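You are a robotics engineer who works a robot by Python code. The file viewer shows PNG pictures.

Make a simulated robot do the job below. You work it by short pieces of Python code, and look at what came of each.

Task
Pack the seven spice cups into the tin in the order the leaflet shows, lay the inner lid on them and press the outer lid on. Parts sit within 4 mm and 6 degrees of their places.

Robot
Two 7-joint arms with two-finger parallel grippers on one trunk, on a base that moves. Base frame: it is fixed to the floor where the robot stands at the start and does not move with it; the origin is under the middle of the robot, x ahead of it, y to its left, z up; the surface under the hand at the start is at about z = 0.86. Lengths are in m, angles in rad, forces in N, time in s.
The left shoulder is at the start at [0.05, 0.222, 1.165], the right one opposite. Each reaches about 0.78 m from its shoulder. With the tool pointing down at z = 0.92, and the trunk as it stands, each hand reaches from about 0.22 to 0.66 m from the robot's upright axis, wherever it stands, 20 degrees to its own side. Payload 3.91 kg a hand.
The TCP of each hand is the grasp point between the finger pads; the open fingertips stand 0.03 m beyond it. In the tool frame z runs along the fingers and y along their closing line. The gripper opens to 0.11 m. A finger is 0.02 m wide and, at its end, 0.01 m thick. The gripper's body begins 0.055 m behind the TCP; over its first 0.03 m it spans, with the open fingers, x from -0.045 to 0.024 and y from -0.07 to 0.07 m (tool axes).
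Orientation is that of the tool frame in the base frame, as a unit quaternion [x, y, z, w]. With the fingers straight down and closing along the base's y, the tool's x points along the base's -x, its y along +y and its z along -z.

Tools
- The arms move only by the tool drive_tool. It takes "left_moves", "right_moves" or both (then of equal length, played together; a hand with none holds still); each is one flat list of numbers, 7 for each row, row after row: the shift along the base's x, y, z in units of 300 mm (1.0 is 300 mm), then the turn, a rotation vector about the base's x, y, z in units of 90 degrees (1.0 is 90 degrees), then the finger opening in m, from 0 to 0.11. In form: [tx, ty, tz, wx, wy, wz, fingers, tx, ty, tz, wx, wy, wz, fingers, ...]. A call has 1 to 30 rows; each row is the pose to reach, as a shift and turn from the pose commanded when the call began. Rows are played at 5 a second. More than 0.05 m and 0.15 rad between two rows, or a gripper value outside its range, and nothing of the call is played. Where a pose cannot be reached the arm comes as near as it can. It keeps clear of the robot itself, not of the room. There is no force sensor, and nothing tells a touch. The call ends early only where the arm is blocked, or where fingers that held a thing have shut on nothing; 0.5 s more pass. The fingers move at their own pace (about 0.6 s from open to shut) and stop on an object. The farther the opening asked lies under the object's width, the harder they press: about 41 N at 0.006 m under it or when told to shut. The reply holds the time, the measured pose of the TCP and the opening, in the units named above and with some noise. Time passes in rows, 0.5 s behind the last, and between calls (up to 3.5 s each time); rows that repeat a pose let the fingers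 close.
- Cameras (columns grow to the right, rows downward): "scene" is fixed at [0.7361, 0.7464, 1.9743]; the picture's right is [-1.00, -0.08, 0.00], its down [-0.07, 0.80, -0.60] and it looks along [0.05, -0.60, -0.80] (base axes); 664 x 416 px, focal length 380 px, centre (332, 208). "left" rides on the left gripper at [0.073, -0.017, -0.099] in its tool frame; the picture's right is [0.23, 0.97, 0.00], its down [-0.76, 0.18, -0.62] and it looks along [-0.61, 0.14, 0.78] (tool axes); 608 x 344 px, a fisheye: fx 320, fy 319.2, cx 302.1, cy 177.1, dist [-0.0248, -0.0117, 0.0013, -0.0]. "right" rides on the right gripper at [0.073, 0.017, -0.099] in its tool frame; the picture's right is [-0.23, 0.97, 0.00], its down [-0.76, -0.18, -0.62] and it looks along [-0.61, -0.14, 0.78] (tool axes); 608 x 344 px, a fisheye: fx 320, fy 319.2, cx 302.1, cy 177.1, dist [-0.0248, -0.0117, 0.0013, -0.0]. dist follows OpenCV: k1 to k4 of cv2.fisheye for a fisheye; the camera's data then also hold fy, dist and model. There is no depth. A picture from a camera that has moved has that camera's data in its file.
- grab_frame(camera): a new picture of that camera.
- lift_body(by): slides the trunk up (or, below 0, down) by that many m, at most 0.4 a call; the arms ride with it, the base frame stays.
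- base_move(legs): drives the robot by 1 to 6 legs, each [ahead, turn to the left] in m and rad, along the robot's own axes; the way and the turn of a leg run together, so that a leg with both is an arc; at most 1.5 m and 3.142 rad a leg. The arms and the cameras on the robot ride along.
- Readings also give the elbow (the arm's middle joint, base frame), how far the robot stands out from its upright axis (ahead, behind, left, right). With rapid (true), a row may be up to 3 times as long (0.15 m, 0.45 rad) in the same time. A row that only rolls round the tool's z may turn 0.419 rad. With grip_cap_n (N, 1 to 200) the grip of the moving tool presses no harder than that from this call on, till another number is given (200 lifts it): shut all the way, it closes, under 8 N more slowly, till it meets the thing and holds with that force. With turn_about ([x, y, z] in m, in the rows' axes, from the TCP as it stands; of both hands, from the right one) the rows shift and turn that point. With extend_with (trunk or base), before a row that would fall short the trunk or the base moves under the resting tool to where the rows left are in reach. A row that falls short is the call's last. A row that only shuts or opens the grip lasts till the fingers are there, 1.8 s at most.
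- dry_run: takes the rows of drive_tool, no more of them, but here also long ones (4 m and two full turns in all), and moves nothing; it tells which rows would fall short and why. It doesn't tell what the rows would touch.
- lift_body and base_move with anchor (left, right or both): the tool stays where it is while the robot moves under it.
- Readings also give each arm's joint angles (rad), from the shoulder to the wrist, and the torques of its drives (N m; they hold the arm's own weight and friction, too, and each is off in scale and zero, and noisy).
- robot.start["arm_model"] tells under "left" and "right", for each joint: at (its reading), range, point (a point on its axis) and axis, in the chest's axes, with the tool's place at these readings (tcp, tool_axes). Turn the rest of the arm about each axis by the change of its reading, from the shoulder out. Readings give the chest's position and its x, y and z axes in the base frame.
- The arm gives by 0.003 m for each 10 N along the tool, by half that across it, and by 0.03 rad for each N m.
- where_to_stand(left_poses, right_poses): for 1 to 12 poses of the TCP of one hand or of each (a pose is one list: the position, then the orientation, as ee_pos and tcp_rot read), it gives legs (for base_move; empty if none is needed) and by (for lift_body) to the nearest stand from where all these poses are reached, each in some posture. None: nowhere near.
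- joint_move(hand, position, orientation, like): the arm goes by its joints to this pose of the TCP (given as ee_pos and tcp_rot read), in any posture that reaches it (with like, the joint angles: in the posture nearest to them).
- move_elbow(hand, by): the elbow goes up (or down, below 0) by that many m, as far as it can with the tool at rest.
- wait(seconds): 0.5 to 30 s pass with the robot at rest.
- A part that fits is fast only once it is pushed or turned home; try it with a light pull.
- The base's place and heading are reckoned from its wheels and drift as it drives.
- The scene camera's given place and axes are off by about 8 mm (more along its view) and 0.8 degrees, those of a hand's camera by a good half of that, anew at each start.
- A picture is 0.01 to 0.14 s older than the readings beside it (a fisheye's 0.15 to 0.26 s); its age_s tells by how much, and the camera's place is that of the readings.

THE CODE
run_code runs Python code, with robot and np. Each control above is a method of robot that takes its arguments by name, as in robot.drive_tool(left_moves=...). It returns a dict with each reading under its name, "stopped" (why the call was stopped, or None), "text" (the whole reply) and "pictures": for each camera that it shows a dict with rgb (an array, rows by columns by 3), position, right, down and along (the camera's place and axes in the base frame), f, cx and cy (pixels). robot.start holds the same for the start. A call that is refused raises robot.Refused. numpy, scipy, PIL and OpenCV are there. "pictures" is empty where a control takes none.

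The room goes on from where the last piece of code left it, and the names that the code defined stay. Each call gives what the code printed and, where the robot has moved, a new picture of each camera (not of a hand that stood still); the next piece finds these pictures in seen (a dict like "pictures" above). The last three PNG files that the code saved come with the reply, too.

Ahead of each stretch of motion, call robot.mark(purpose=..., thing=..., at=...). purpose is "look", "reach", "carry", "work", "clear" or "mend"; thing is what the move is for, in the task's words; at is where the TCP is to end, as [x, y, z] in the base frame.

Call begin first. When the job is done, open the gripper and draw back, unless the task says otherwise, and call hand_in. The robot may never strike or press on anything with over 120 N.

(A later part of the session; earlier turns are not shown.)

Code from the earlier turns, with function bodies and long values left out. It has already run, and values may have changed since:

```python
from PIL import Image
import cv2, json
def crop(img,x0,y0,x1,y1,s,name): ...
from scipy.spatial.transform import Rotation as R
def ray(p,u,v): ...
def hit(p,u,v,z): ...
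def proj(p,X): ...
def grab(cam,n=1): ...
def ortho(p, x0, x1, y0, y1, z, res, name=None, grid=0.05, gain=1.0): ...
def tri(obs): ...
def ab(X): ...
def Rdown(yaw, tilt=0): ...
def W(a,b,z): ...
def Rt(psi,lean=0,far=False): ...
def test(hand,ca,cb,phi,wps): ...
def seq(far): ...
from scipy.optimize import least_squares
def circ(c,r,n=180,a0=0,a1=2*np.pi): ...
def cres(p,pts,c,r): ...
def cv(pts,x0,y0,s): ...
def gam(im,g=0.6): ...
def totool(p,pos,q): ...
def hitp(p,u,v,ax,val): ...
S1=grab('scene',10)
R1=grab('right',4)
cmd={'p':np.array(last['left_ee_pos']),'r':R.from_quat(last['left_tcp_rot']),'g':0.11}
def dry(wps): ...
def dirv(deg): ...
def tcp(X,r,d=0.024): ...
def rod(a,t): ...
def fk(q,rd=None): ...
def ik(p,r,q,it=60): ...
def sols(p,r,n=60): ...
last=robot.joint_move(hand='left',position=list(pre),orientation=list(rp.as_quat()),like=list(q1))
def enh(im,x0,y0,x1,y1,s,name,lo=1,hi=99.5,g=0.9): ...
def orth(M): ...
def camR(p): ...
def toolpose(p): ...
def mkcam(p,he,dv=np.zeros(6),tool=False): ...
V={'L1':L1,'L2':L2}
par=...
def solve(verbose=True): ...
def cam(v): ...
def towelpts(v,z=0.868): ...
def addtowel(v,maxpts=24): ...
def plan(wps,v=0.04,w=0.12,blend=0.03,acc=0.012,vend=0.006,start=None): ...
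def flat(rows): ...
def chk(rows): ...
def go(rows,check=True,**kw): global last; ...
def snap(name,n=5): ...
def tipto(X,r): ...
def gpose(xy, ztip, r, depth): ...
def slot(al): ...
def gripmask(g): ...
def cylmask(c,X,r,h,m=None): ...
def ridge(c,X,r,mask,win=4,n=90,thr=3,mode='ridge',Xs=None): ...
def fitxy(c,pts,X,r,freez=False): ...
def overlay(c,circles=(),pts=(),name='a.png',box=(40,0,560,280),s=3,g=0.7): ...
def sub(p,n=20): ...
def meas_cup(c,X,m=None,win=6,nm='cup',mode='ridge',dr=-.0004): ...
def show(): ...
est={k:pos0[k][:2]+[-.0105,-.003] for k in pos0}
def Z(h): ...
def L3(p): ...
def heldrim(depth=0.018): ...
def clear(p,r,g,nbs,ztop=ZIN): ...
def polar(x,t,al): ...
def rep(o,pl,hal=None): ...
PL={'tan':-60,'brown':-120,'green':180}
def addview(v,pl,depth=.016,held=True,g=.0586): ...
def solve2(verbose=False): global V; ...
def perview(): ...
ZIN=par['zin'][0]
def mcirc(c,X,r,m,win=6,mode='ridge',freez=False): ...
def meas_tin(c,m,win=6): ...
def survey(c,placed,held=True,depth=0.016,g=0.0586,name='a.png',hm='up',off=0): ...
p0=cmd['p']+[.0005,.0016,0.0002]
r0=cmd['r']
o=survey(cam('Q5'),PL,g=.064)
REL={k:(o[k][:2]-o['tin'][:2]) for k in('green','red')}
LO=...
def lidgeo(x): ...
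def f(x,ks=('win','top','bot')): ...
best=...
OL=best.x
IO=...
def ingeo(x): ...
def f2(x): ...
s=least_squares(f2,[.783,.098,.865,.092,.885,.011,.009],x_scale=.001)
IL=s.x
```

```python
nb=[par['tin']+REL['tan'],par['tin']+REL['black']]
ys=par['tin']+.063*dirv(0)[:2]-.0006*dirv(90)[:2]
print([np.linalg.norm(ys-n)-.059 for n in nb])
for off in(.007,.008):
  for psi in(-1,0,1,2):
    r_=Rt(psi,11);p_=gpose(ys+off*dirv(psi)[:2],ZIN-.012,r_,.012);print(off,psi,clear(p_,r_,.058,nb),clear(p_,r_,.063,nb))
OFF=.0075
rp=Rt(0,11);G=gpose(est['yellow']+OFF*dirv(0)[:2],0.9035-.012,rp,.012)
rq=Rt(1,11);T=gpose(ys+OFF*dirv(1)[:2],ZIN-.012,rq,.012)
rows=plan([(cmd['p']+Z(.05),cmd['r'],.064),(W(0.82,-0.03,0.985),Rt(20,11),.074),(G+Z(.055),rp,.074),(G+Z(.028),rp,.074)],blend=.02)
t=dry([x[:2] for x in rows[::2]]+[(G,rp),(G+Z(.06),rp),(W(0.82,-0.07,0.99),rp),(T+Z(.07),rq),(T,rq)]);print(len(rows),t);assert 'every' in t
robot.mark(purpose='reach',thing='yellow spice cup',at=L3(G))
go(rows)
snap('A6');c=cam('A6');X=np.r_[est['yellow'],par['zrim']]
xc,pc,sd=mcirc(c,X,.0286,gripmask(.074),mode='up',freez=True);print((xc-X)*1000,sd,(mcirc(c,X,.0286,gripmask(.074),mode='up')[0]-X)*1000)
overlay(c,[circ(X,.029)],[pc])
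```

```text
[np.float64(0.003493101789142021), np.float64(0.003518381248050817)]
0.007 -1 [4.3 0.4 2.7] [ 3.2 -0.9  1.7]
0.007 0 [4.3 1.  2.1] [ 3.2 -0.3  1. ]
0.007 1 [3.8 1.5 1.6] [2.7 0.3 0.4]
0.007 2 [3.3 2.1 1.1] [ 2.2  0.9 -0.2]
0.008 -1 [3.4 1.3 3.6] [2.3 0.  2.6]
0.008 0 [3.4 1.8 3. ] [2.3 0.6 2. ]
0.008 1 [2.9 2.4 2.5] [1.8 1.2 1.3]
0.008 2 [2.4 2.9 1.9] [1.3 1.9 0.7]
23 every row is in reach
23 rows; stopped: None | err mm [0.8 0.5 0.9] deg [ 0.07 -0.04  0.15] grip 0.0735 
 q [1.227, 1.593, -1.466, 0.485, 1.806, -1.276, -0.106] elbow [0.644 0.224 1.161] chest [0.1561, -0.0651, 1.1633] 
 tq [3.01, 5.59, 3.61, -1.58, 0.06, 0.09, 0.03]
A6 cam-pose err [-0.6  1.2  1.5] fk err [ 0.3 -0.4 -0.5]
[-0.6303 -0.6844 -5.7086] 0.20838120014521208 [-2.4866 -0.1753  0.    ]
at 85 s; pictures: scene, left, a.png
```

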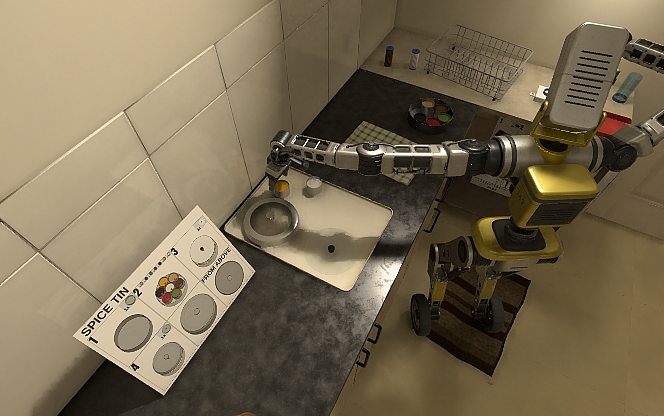

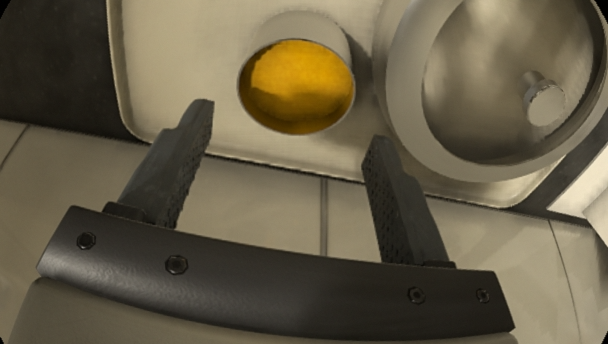

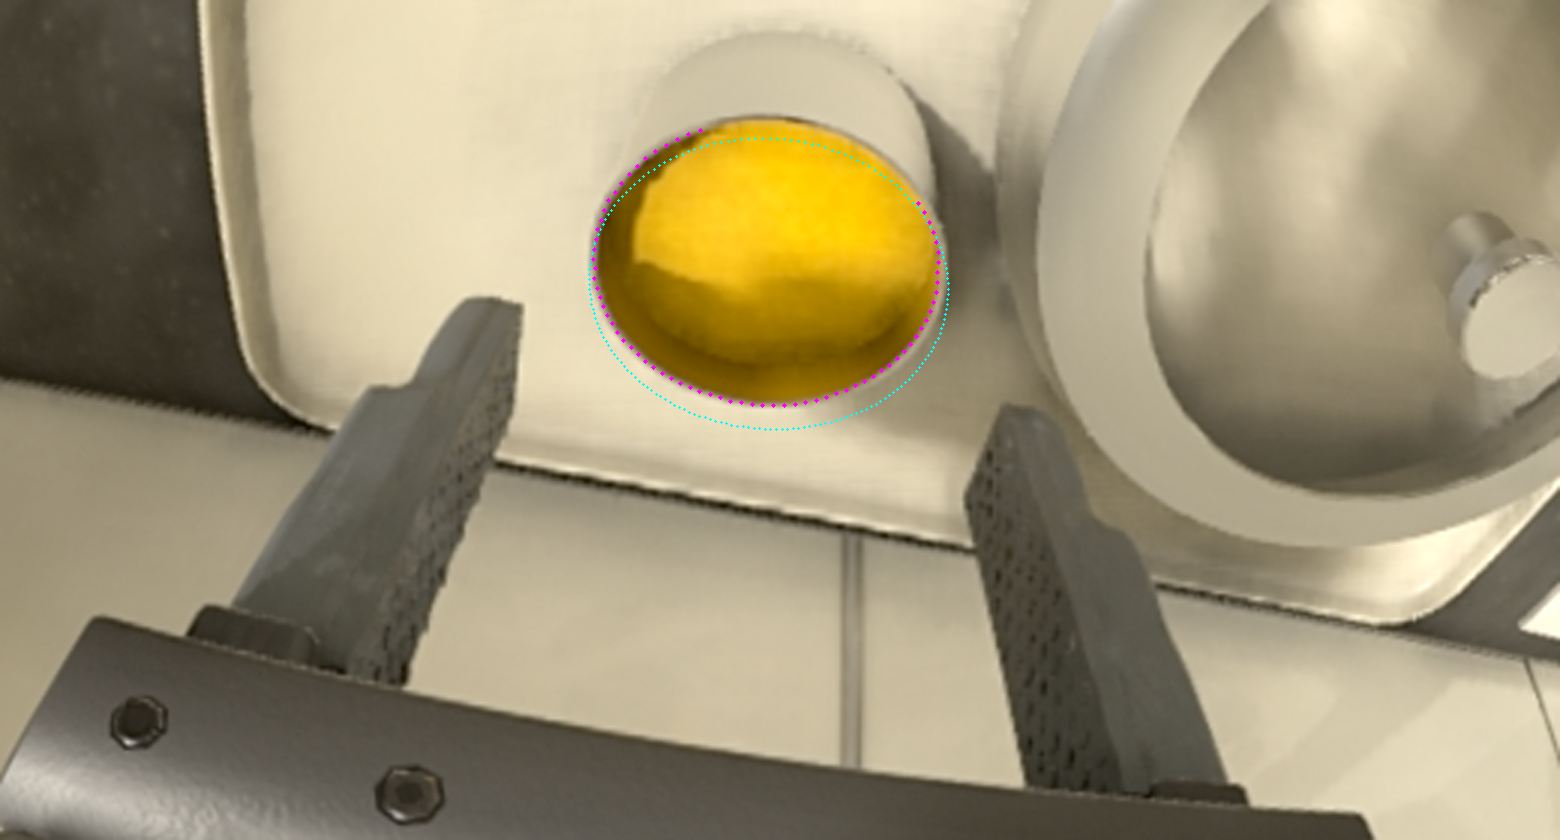

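```python
ypts=cv([(780,117),(700,130),(640,165),(602,220),(597,275),(625,340),(690,388),(780,405),(860,385),(920,335),(940,270),(922,205),(880,158),(830,128)],40,0,3)
for fz in(False,True):
    x,_,sd=fitxy(c,ypts,X,.0286,fz);print((x-X)*1000,sd)
for v in('A5','G5'):
    x,pc,sd=mcirc(cam(v),X,.0291,gripmask(.074),mode='ridge',freez=True);print(v,(x-X)*1000,len(pc),sd)
overlay(c,[circ(np.r_[OL[:2],OL[2]],OL[4]),circ(np.r_[OL[:2],OL[2]],OL[3]),circ(np.r_[OL[:2],OL[6]],OL[7],40)],[],box=(0,0,608,280),s=2)
print('tray corner',hit(cam('A5'),233,145,0.872),hit(cam('A6'),129,133,0.872),hit(cam('L2'),184,201,0.872))
print('tile line',[ab(hit(cam(v),u,w,0.865)) for v,u,w in(('A5',444,172),('A6',323.5,178),('L2',303.5,226))])
n=grab('left',3);print(np.abs(n['rgb']-V['A6']['rgb']).mean(),n['position'],V['A6']['position'])
```

```text
[-4.4688 -0.5683  0.    ] 0.3770090456111505
[-0.9404 -0.2922 -5.3658] 0.21094152601334104
A5 [-0.8766  0.0943  0.2957] 71 0.06999012960703373
G5 [-0.8747 -0.3484 -0.485 ] 80 0.12857360118285477
tray corner [ 1.0124 -0.2768  0.872 ] [ 1.0151 -0.2728  0.872 ] [ 1.0209 -0.2803  0.872 ]
tile line [array([1.062, 0.318, 0.865]), array([1.057, 0.315, 0.865]), array([1.064, 0.318, 0.865])]
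0.5911022711818307 [ 0.9014 -0.1166  1.0332] [ 0.9014 -0.1166  1.0332]
at 85 s; pictures: a.png
```

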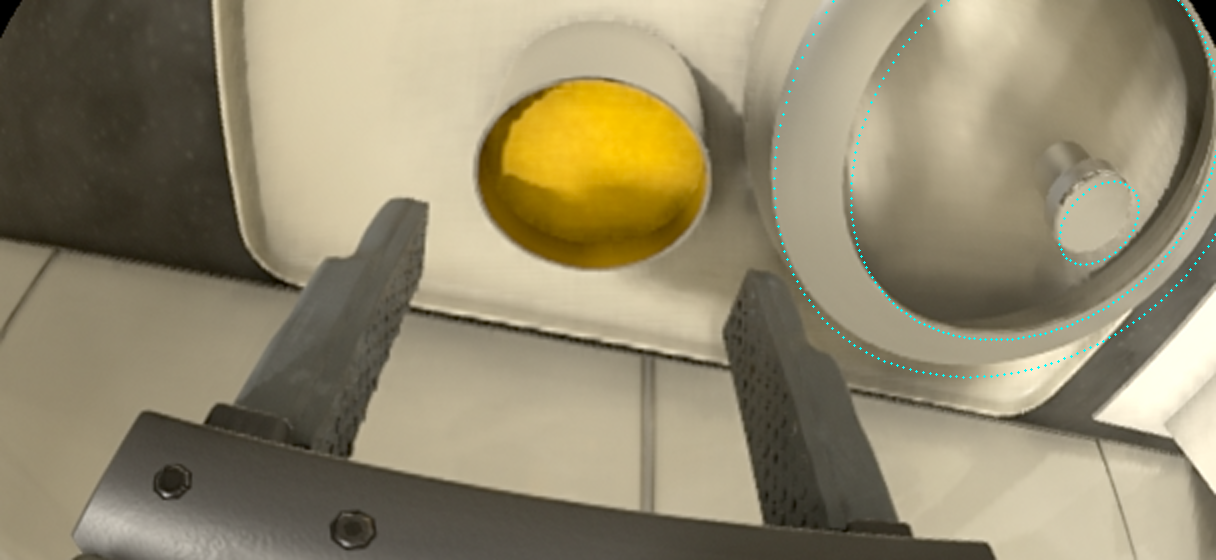

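```python
print(last['text'])
R2=grab('right',4)
print(R1['position'],R2['position'],R1['along'],R2['along'])
def flow(A,B,pts):
    a=cv2.cvtColor(np.clip(A['rgb']*1.5,0,255).astype(np.uint8),cv2.COLOR_RGB2GRAY);b=cv2.cvtColor(np.clip(B['rgb']*1.5*A['rgb'].mean()/B['rgb'].mean(),0,255).astype(np.uint8),cv2.COLOR_RGB2GRAY)
    p=np.float32(pts).reshape(-1,1,2);q,st,_=cv2.calcOpticalFlowPyrLK(a,b,p,None,winSize=(17,17),maxLevel=1);return np.round((q-p).reshape(-1,2),2)
fp=[(85,118),(215,72),(300,92),(335,105),(277,250),(497,48),(455,25),(420,215),(215,12)]
print(flow(R1,R2,fp))
S2=grab('scene',6)
print(flow(S1,S2,[(590,50),(560,190),(575,210),(420,312),(490,312),(520,240),(281,186),(270,216),(640,50)]))
```

```text
time: 84.5
left_ee_pos: [0.9927, -0.138, 0.9498]
left_tcp_rot: [0.204, 0.974, -0.019, 0.094]
left_grip_width: 0.0735
left_joint angles: [1.227, 1.593, -1.466, 0.485, 1.806, -1.276, -0.106]
left_joint torques: [3.01, 5.59, 3.61, -1.58, 0.06, 0.09, 0.03]
left_elbow: [0.6798, -0.0553, 1.1606]
right_ee_pos: [-0.0782, -0.4666, 1.146]
right_tcp_rot: [0.656, 0.755, 0.0, 0.0]
right_grip_width: 0.1098
right_joint angles: [-0.358, 2.203, 0.651, 1.936, -0.951, 1.541, -2.468]
right_joint torques: [8.06, 5.65, 4.27, -3.74, 0.02, 0.0, 0.03]
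right_elbow: [-0.2774, -0.2571, 1.3338]
left joints allow a turn about the tool's z of: [2.793, -3.142]
trunk travel left (down, up): [-0.406, 0.076]
robot x, y, heading: [0.1551, -0.064, -1.435]
stands out: [0.413, 0.293, 0.859, 0.53]
chest position: [0.1561, -0.0651, 1.1633]
chest axes: [[0.1397, -0.9902, -0.0001], [0.9902, 0.1397, -0.0001], [0.0001, 0.0, 1.0]]
[-0.0734 -0.3908  1.2435] [-0.0728 -0.3914  1.2436] [-0.0591 -0.6213 -0.7813] [-0.0565 -0.6212 -0.7816]
[[-0.18 -0.05]
 [-0.09 -0.01]
 [-0.06 -0.01]
 [-0.09 -0.03]
 [-0.1  -0.04]
 [-0.07 -0.13]
 [-0.12 -0.11]
 [-0.05 -0.12]
 [-0.1  -0.  ]]
[[ 0.91  0.5 ]
 [ 0.16  0.17]
 [-0.43  0.59]
 [-0.    0.  ]
 [ 0.01  0.  ]
 [-0.45  0.16]
 [-4.88  1.74]
 [ 7.88  8.21]
 [-0.    0.14]]
at 85 s; pictures: none, as the robot has not moved
```

```python
X2=X+[-.001,-.0003,-.0054]
for mode,r_ in(('ridge',.0291),('up',.0286)):
    x,pc,sd=mcirc(c,X2,r_,gripmask(.074),win=3,mode=mode,freez=True);x0,_,sd0=fitxy(c,pc,X,r_);print(mode,(x-X)*1000,len(pc),sd,(x0-X)*1000,sd0)
print({k:v.get('age_s') for k,v in last['pictures'].items()},V['A6']['age_s'])
if 'left' in last['pictures']: print(flow(V['A6'],last['pictures']['left'],[(240,85),(297,134),(129,133),(324,178)]))
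a=ortho(cam('A5'),0.90,1.2,-0.45,0.12,0.8584,0.0005,None,gain=1.6);b=ortho(cam('A6'),0.90,1.2,-0.45,0.12,0.8584,0.0005,None,gain=1.6)
Image.fromarray(np.r_[a,b]).save('a.png')
Image.fromarray(np.c_[enh(S1['rgb'],215,150,405,300,4,None).transpose(2,0,1),enh(S2['rgb'],215,150,405,300,4,None).transpose(2,0,1)].transpose(1,2,0)).save('b.png')
```

```text
ridge [-3.9883 -0.3934 -1.2781] 21 0.12543094876865593 [-4.8752 -0.4567  0.    ] 0.1428928814689278
up [-0.649  -0.6803 -5.6814] 72 0.21332690390992087 [-5.0831  1.5537  0.    ] 0.41324666672329485
{} 0.201
at 85 s; pictures: a.png, b.png
```

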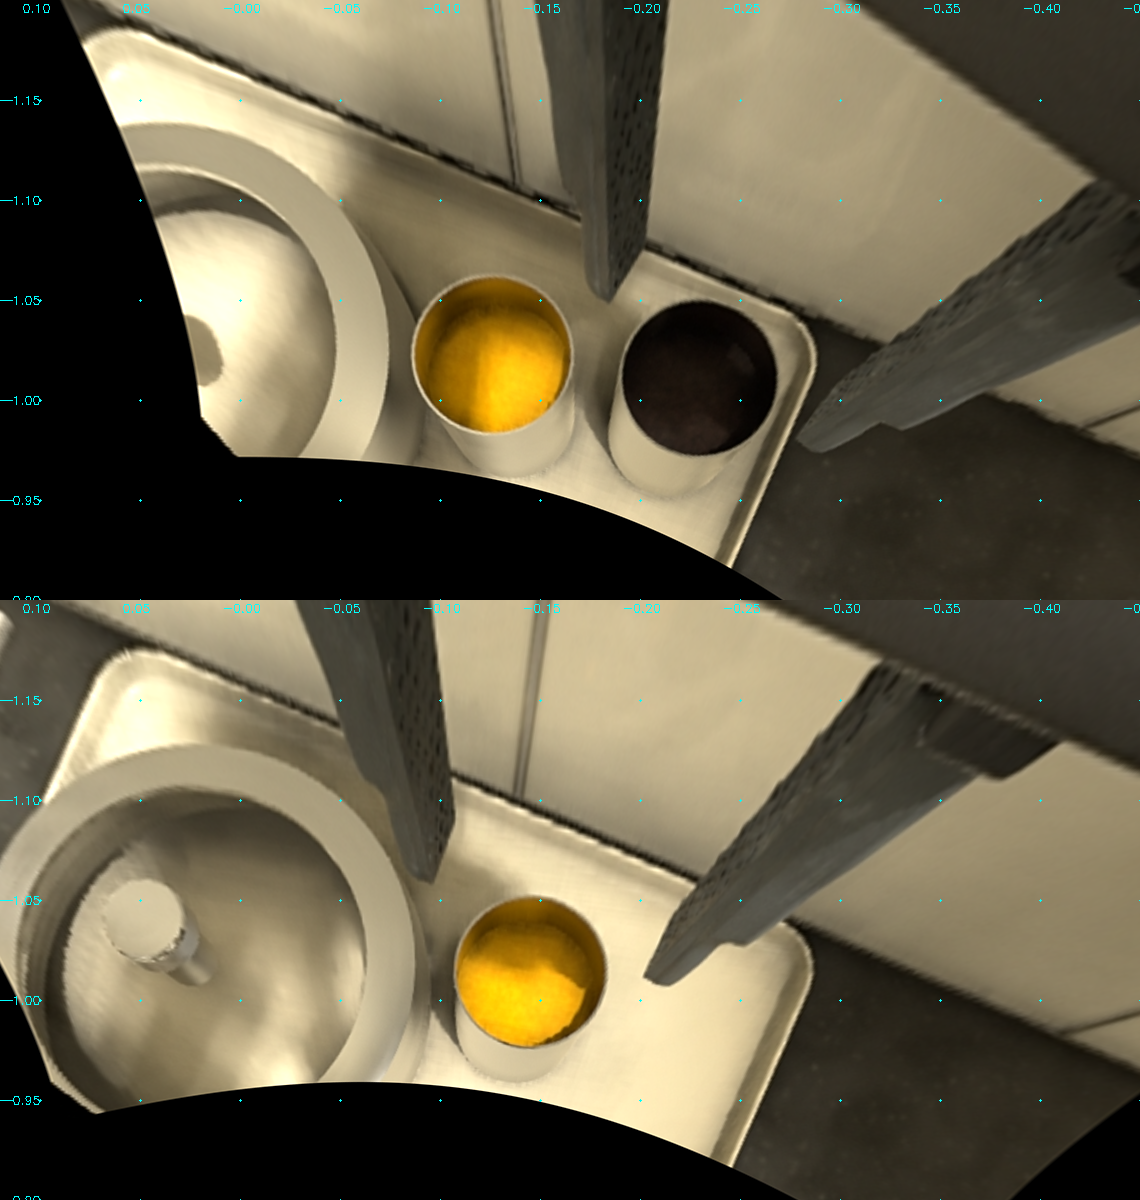

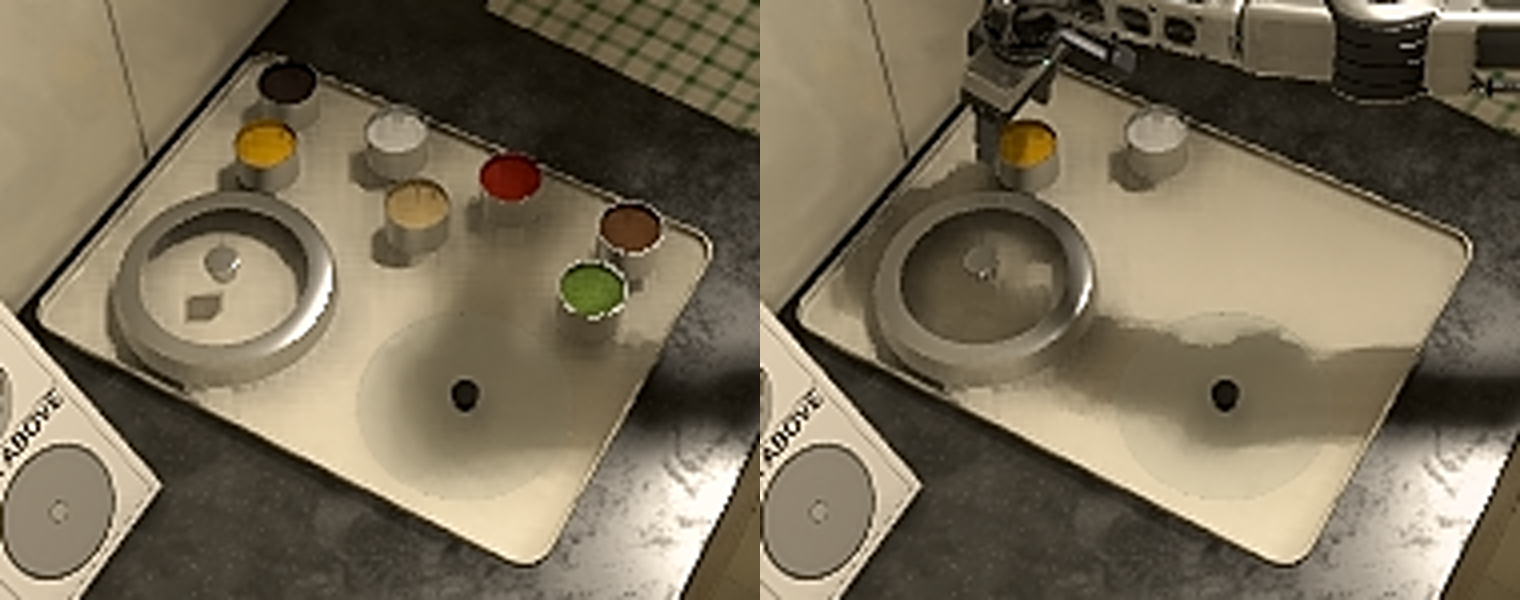

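```python
last=robot.wait(seconds=0.5);print(last['left_ee_pos'],last['left_joint angles'],cmd['p'])
snap('A6b');c=cam('A6b')
for mode,r_ in(('ridge',.0291),('up',.0286)):
    x,pc,sd=mcirc(c,X+[-.0005,0,-.0025],r_,gripmask(.074),win=6,mode=mode,freez=True);x0,_,sd0=fitxy(c,pc,X,r_);print(mode,(x-X)*1000,len(pc),sd,(x0-X)*1000,sd0)
print(flow(V['A6'],V['A6b'],[(240,85),(297,134),(129,133),(324,178)]))
overlay(c,[circ(X,.029)],[pc])
```

```text
[0.9927, -0.1379, 0.9499] [1.227, 1.593, -1.466, 0.482, 1.806, -1.276, -0.106] [ 0.9919 -0.1385  0.9489]
A6b cam-pose err [-0.6  1.3  1.6] fk err [ 0.7  0.5 -0.2]
ridge [-1.9883 -0.1695  1.6728] 21 0.12519344268869767 [-0.7035 -0.1165  0.    ] 0.11801889594780217
up [-0.8786 -0.5727  0.4098] 72 0.1980960961315364 [-0.562 -0.676  0.   ] 0.20062529926268158
[[-2.69  5.86]
 [-0.1   6.93]
 [-3.56  4.4 ]
 [-0.04  5.55]]
at 85 s; pictures: scene, a.png
```

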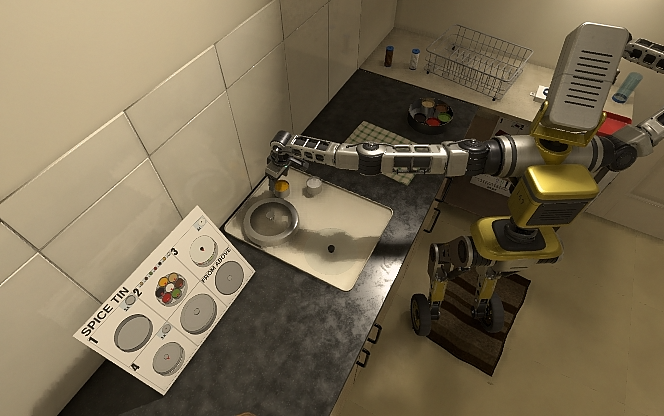

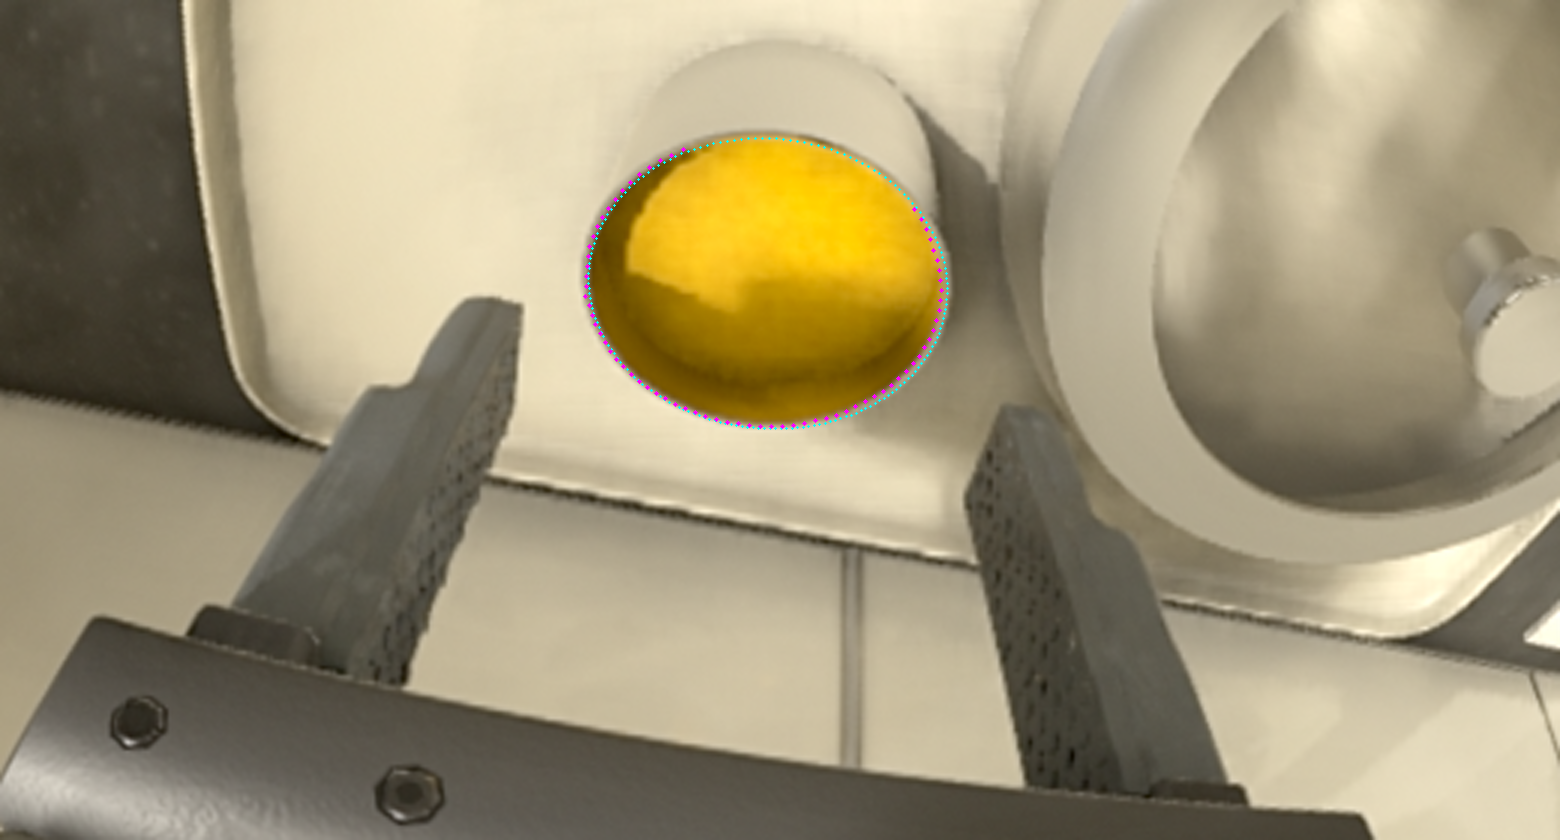

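```python
G=gpose(est['yellow']+[-.0007,-.0007]+OFF*dirv(0)[:2],0.9035-.012,rp,.012)
go(plan([(G,rp,0.068)],vend=.003,acc=.008)+[(G,rp,0.05)])
snap('G6');c=cam('G6')
def cup_in_tool(c,v,mode='up'):
    t,Rm=toolpose(V[v]);X=heldrim(.012);x,pc,sd=mcirc(c,X-OFF*(-Rm[:,0]*[1,1,0]),.0286 if mode!='ridge' else .0291,np.zeros((344,608)),mode=mode,freez=True)
    print('rim centre in tool mm',np.round(Rm.T@(x-t)*1000,1),len(pc),round(sd,2),'z',round(x[2],4));return x,pc
x,pc=cup_in_tool(c,'G6');overlay(c,[circ(x-Z(.04),.0295,60)],[pc],box=(150,20,470,260),s=4)
```

```text
5 rows; stopped: None | err mm [-0.1  1.   0.9] deg [ 0.18 -0.06  0.16] grip 0.0585 
 q [1.131, 1.571, -1.566, 0.475, 1.983, -1.187, -0.122] elbow [0.644 0.221 1.156] chest [0.156, -0.0651, 1.1633] 
 tq [3.4, 7.39, 3.34, -2.03, 0.0, 0.12, 0.03]
G6 cam-pose err [-1.4  1.8  0.4] fk err [-0.6  0.2 -0.7]
rim centre in tool mm [ 6.8  0.  14.5] 67 0.33 z 0.9058
at 87 s; pictures: scene, left, a.png
```

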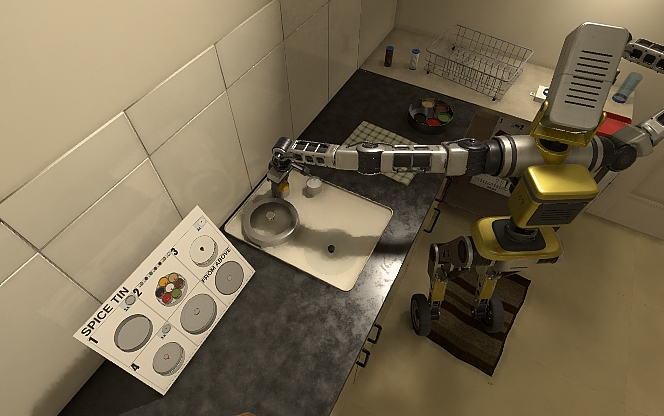

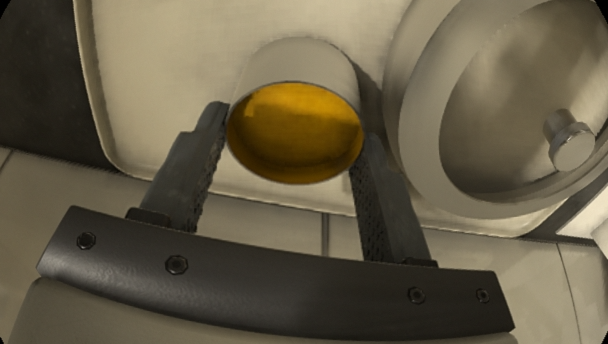

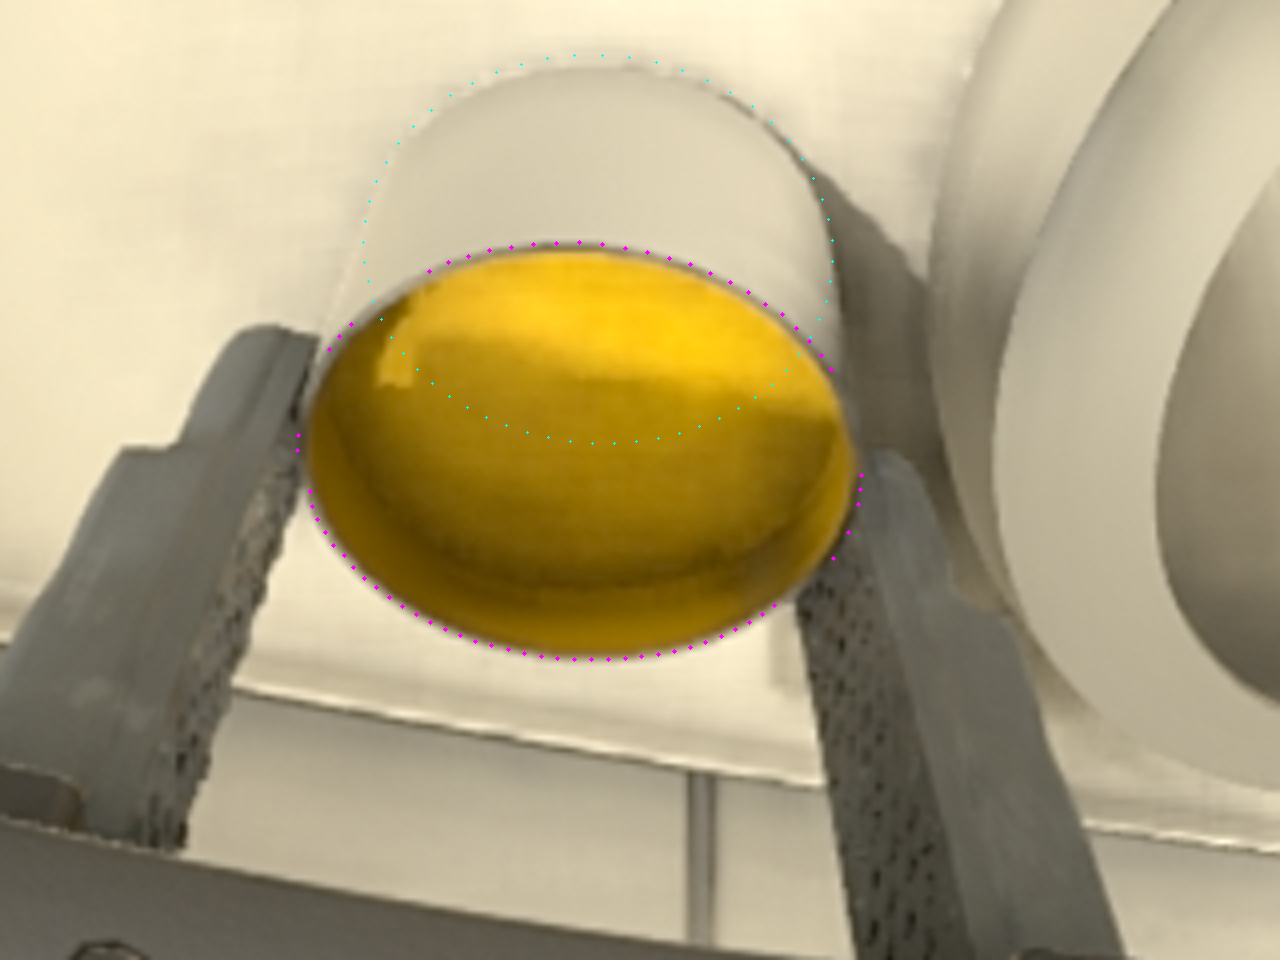

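```python
carry=plan([(G+Z(.062),rp,0.05),(W(0.84,-0.06,G[2]+0.075),rp,0.05),(T+Z(.068)+.06*dirv(60),rq,0.05),(T+Z(.06)-.002*dirv(0),rq,0.05)],blend=0.025,vend=.001)
t=chk(carry+[(T,rq,.05)]);print(t);assert 'every' in t
robot.mark(purpose='carry',thing='yellow spice cup',at=L3(T))
go(carry)
snap('C6');c=cam('C6');cup_in_tool(c,'C6','ridge');o=survey(c,PL,depth=.012,off=OFF,hm='ridge');rep(o,PL,0)
```

```text
every row is in reach
24 rows; stopped: None | err mm [-1.1  0.9 -0.1] deg [-0.25 -0.2  -0.29] grip 0.0585 
 q [1.47, 0.396, -1.335, 0.929, 1.182, -1.66, 1.524] elbow [ 0.615 -0.108  1.141] chest [0.156, -0.0647, 1.1635] 
 tq [16.18, 0.62, 5.46, 1.24, -0.22, -0.04, 0.05]
C6 cam-pose err [-0.8  0.9 -0.2] fk err [-0.3  0.3 -0.8]
rim centre in tool mm [ 4.9  0.1 17.4] 63 0.3 z 0.9609
held d [ 0.6  0.4 -0.8] 62 0.24 z 0.961
tin d [-0.3  0.3  1.1] 62 0.07
{'tan': array([65. ,  0.7]), 'red': array([60.3, -0.3]), 'black': array([60.2,  0.1])} held [61.8 -0.2]
at 92 s; pictures: scene, left, a.png
```

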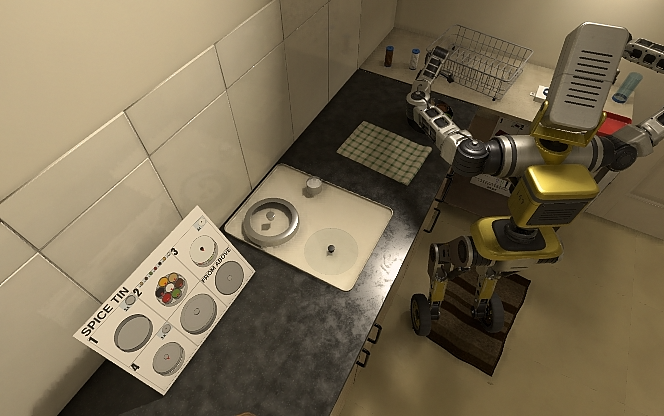

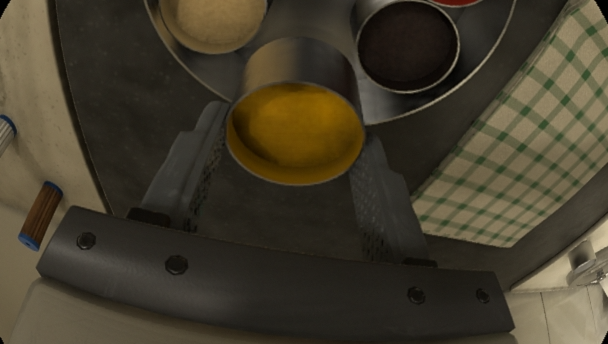

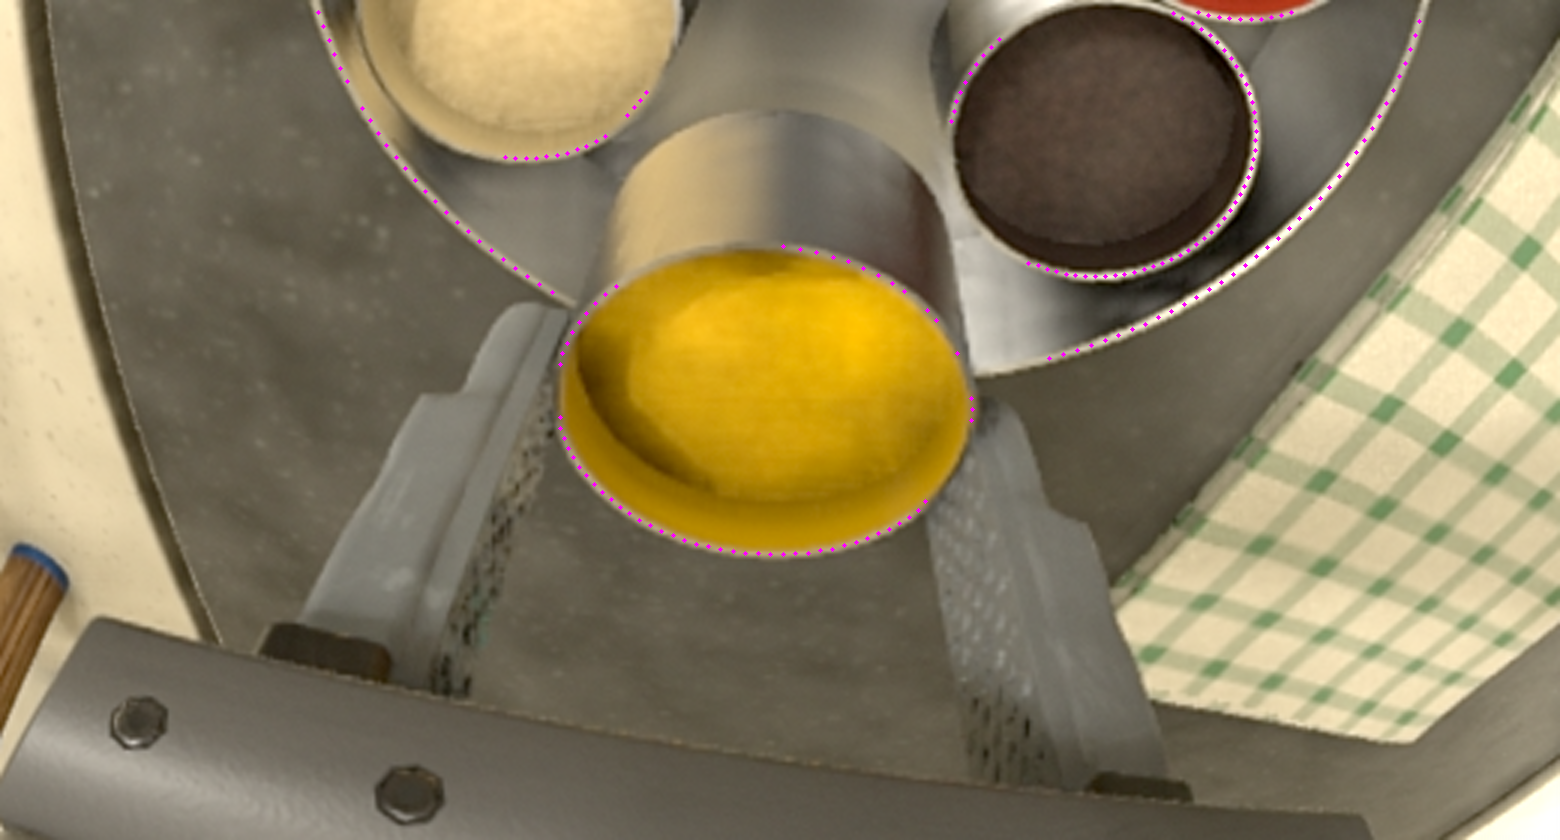

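```python
REL['black']=o['black'][:2]-o['tin'][:2];REL['tan']=.0645*dirv(-60)[:2]+.0006*dirv(30)[:2]
nb=[par['tin']+REL['tan'],par['tin']+REL['black']]
ys2=par['tin']+.0624*dirv(0)[:2]-.0009*dirv(90)[:2]
for psi in(1,2,3):
    r_=Rt(psi,11);p_=gpose(ys2+OFF*dirv(psi)[:2],ZIN-.012,r_,.012);print(psi,clear(p_,r_,.058,nb),clear(p_,r_,.0625,nb))
rq=Rt(2,11);T=gpose(ys2+OFF*dirv(2)[:2],ZIN-.0118,rq,.012)
go(plan([(T+Z(.016)-.0015*dirv(0),rq,0.05),(T,rq,0.05)],v=0.018,blend=0.004,vend=0.002,acc=0.006))
snap('P6');c=cam('P6');cup_in_tool(c,'P6','ridge');o=survey(c,PL,depth=.012,off=OFF,hm='ridge');rep(o,PL,0)
```

```text
1 [3.8 1.3 1.9] [2.7 0.2 0.8]
2 [3.3 1.9 1.3] [2.3 0.9 0.2]
3 [2.9 2.4 0.8] [ 1.8  1.5 -0.4]
6 rows; stopped: None | err mm [-0.5 -0.4  1.1] deg [ 0.09 -0.11  0.16] grip 0.0585 
 q [1.372, 0.37, -1.342, 0.869, 1.138, -1.562, 1.531] elbow [ 0.608 -0.112  1.113] chest [0.156, -0.0646, 1.1636] 
 tq [15.72, 0.37, 5.25, 1.22, -0.27, -0.1, 0.03]
P6 cam-pose err [-0.6  0.6  0.4] fk err [-0.1 -0.4  0.5]
rim centre in tool mm [ 4.1 -0.1 18.8] 57 0.56 z 0.9006
held d [ 1.7 -0.3 -1.3] 51 0.45 z 0.9007
tin d [1.4 1.1 0.5] 82 0.11
{'tan': array([65.3,  2. ]), 'red': array([60.2,  0.1]), 'black': array([60.1,  0.4])} held [63.2 -2.1]
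at 94 s; pictures: scene, left, a.png
```

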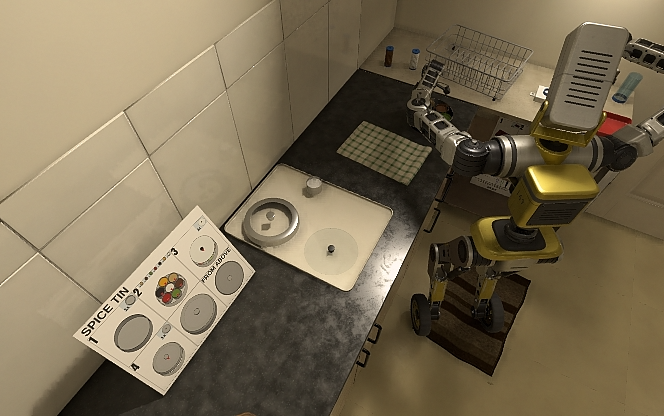

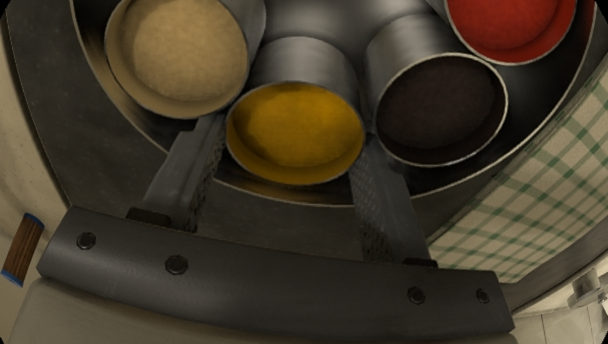

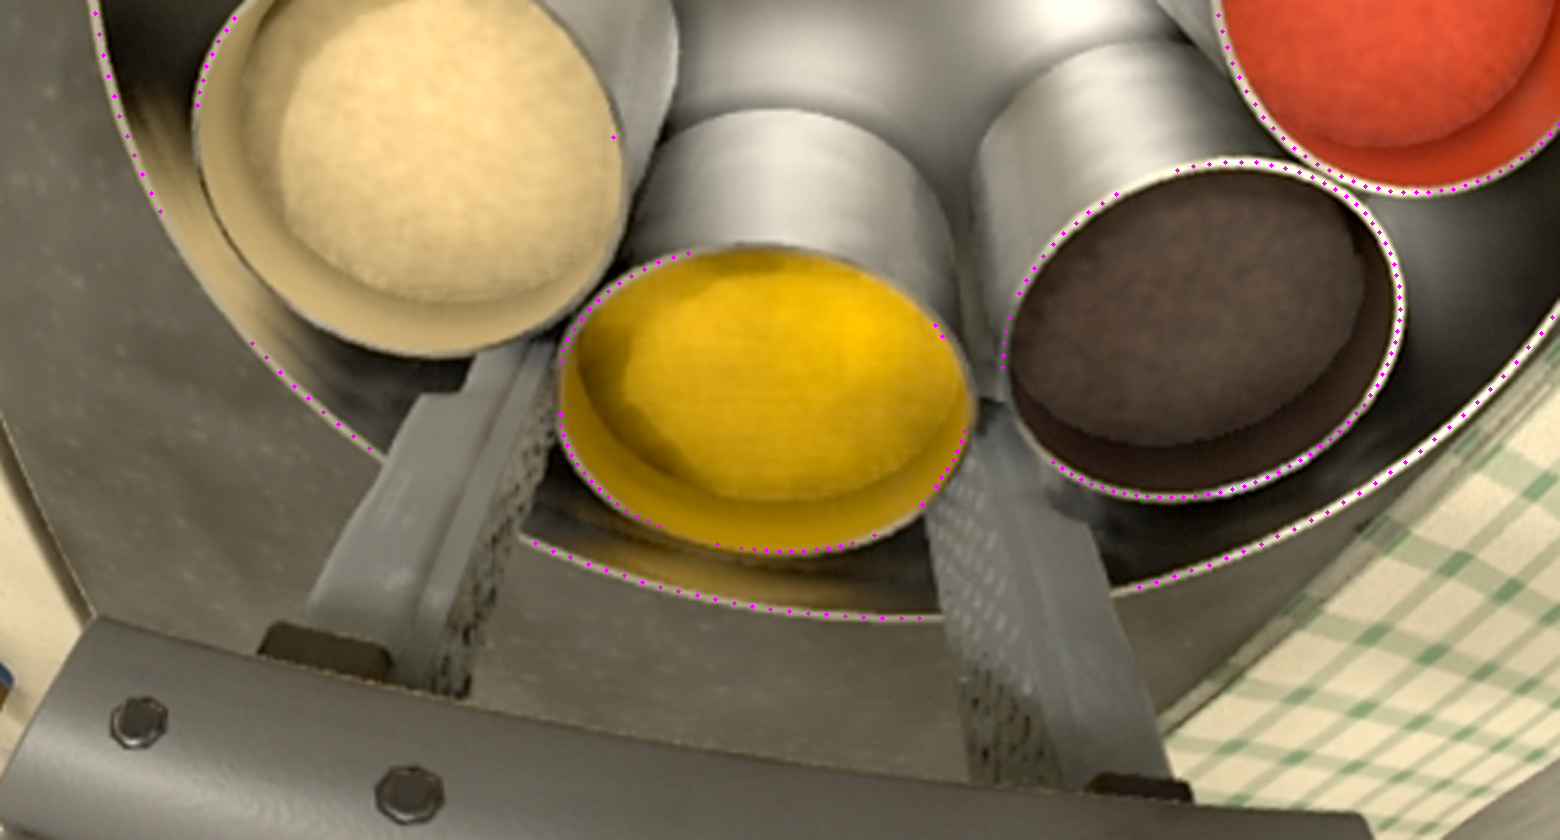

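```python
tanp=cv([(236,17),(205,70),(195,130),(207,195),(245,262),(310,322),(380,351),(450,355),(520,337),(585,290),(620,225),(623,160),(603,85),(555,15)],40,0,3)
yp=cv([(760,245),(680,256),(610,292),(567,347),(560,410),(590,478),(660,528),(780,552),(870,537),(940,488),(973,415),(960,355),(915,300),(840,258)],40,0,3)
dz=o['tin'][2]-par['ztin'][0]
for nm,pp,al in(('tan',tanp,-60),('yellow',yp,0)):
    for fz in(False,True):
        x,_,sd=fitxy(c,pp,np.r_[slot(al),ZIN+dz],.0291,fz);print(nm,polar(x,o['tin'],al),round(x[2]-ZIN-dz,4),round(sd,2))
```

```text
tan [64.6  1.5] 0.0 0.47
tan [64.6  1.5] -0.0 0.47
yellow [61.8 -1.7] 0.0 0.32
yellow [62.4 -1.6] -0.001 0.25
at 94 s; pictures: none, as the robot has not moved
```

```python
t_,Rm_=toolpose(V['P6']);t_=t_-(o['tin']-np.r_[par['tin'],par['ztin']])
nb=[par['tin']+.0646*dirv(-60)[:2]+.0015*dirv(30)[:2],par['tin']+o['black'][:2]-o['tin'][:2]]
sh=.0018*dirv(90);yc=np.r_[slot(0),0]
for d in(0,-1,-2,-3,-4):
    rz=R.from_euler('z',d,degrees=True);print(d,clear(yc+rz.apply(t_+sh-yc),rz*R.from_matrix(Rm_),.0635,nb))
```

```text
0 [ 3.7 -1.3 -1.6]
-1 [ 4.2 -1.9 -1. ]
-2 [ 4.7 -2.5 -0.4]
-3 [ 4.6 -3.1  0.2]
-4 [ 4.1 -3.7  0.9]
at 94 s; pictures: none, as the robot has not moved
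```

```python
rz=R.from_euler('z',-2,degrees=True);p0=yc+rz.apply(cmd['p']+sh-yc)+Z(.0003);r0=rz*cmd['r']
go([(p0,r0,.05)])
robot.mark(purpose='clear',thing='yellow spice cup',at=L3(p0+Z(.05)))
go([(p0,r0,.063)])
snap('Q6');c=cam('Q6');o=survey(c,PL,depth=.012,off=OFF,hm='ridge',g=.063);rep(o,PL,0)
D7=.0065
rp=Rt(-20,0);G=gpose(est['white'],0.9038-D7,rp,D7)
rq=Rt(-60,0);T=gpose(par['tin'],ZIN+.0005,rq,D7)
rows=plan([(cmd['p']+Z(.045),cmd['r'],.063),(W(0.78,-0.08,0.98),Rt(-10,4),.074),(G+Z(.05),rp,.074),(G+Z(.022),rp,.074)],blend=.02,vend=.001)
t=dry([x[:2] for x in rows[::2]]+[(G,rp),(G+Z(.06),rp),(W(0.78,-0.08,0.99),Rt(-40,0)),(T+Z(.06),rq),(T,rq)]);print(len(rows),t)
```

```text
1 rows; stopped: None | err mm [-0.4  0.2 -0.6] deg [ 0.05 -0.15  0.04] grip 0.0585 
 q [1.381, 0.387, -1.374, 0.895, 1.162, -1.546, 1.513] elbow [ 0.61  -0.106  1.113] chest [0.1544, -0.0658, 1.1653] 
 tq [15.27, 0.27, 5.23, 1.25, -0.15, -0.12, 0.06]
1 rows; stopped: None | err mm [-0.4  0.3 -0.7] deg [ 0.05 -0.15  0.04] grip 0.0633 
 q [1.381, 0.387, -1.374, 0.895, 1.162, -1.548, 1.513] elbow [ 0.61  -0.106  1.113] chest [0.1543, -0.0658, 1.1653] 
 tq [15.32, 0.6, 5.01, 1.28, -0.23, 0.03, -0.01]
Q6 cam-pose err [-0.7 -0.3  1.4] fk err [-1.6 -1.3  1.3]
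held d [ 0.7 -0.8  0.7] 55 0.44 z 0.903
tin d [0.7 0.3 1.8] 81 0.09
{'tan': array([65.1,  1.1]), 'red': array([60.2, -0.5]), 'black': array([60.1, -0.1])} held [62.9 -0.1]
22 every row is in reach
at 95 s; pictures: scene, left, a.png
```

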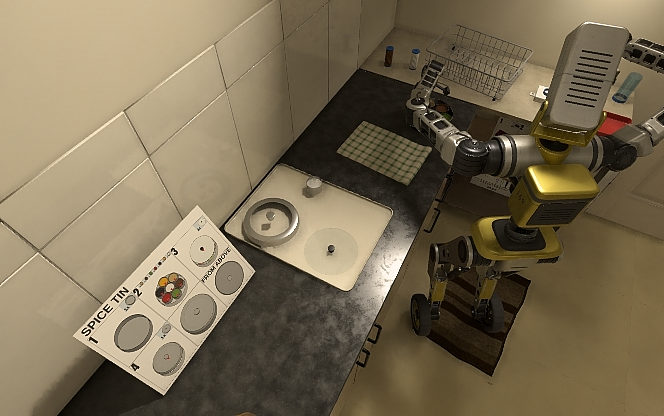

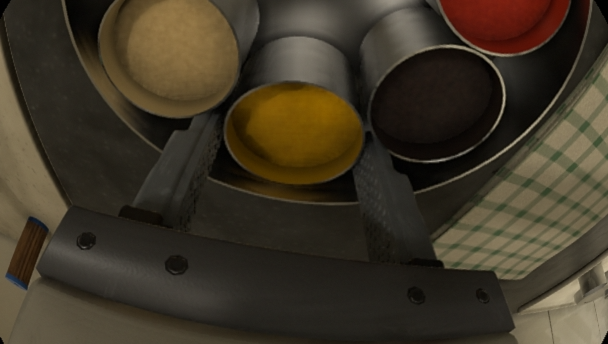

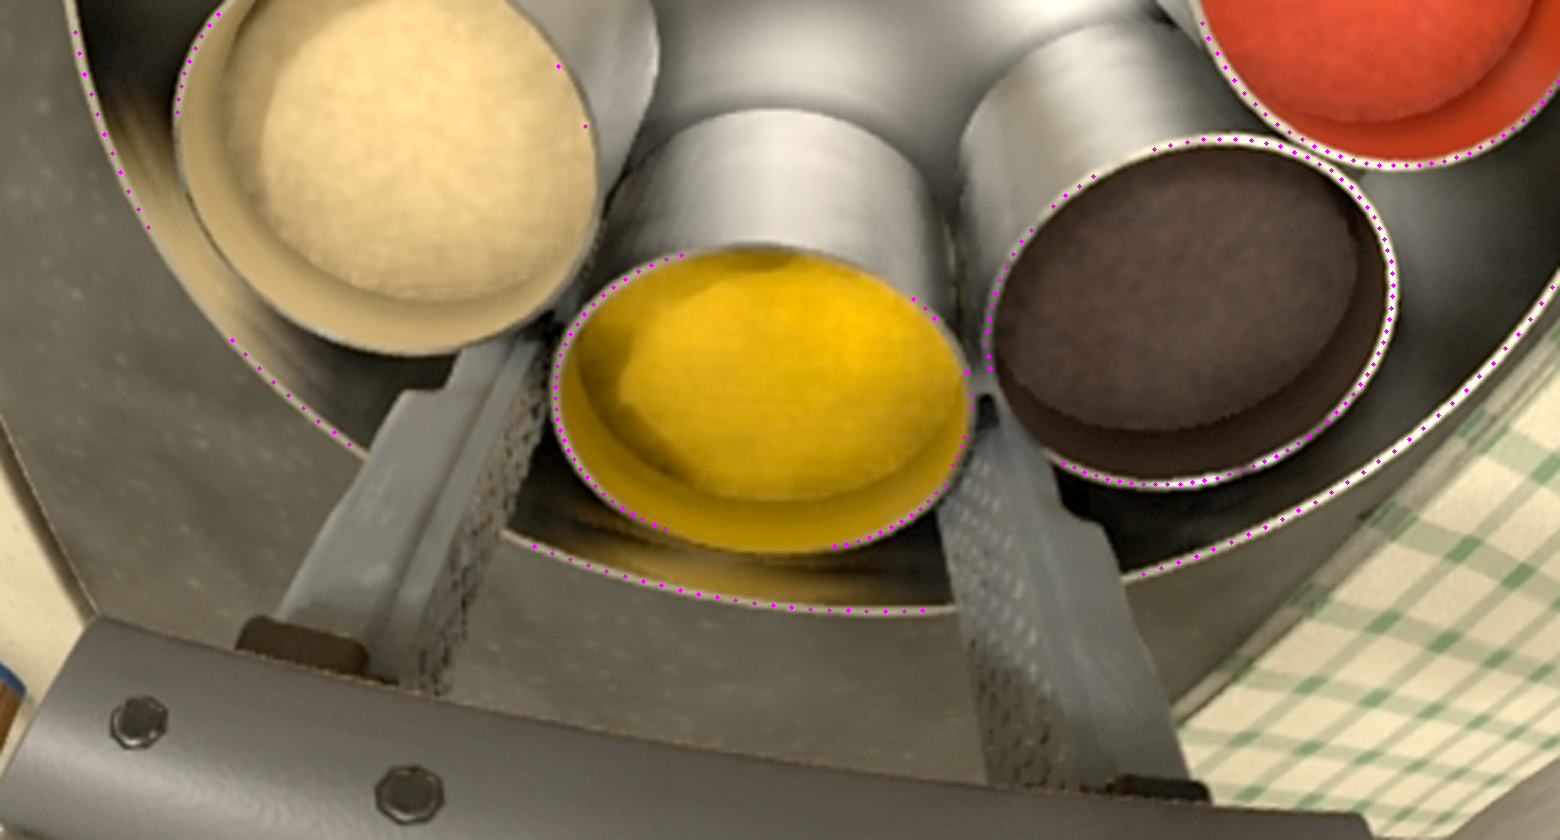

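```python
PL['yellow']=0
robot.mark(purpose='reach',thing='white spice cup',at=L3(G))
go(rows)
snap('A7');c=cam('A7');X=np.r_[est['white'],par['zrim']]
overlay(c,[circ(X,.0291,60)],[],box=(190,20,400,190),s=6,g=1.0)
```

```text
22 rows; stopped: None | err mm [-0.3 -0.3 -0.6] deg [-0.11  0.04  0.11] grip 0.0741 
 q [1.232, 1.888, -1.484, 1.272, 1.744, -1.377, 0.038] elbow [0.593 0.289 1.19 ] chest [0.1543, -0.0657, 1.1649] 
 tq [1.72, 4.5, 6.21, -1.12, -0.03, 0.04, 0.07]
A7 cam-pose err [-1.   0.8 -0.2] fk err [-1.8 -0.7 -0.2]
at 100 s; pictures: scene, left, a.png
```

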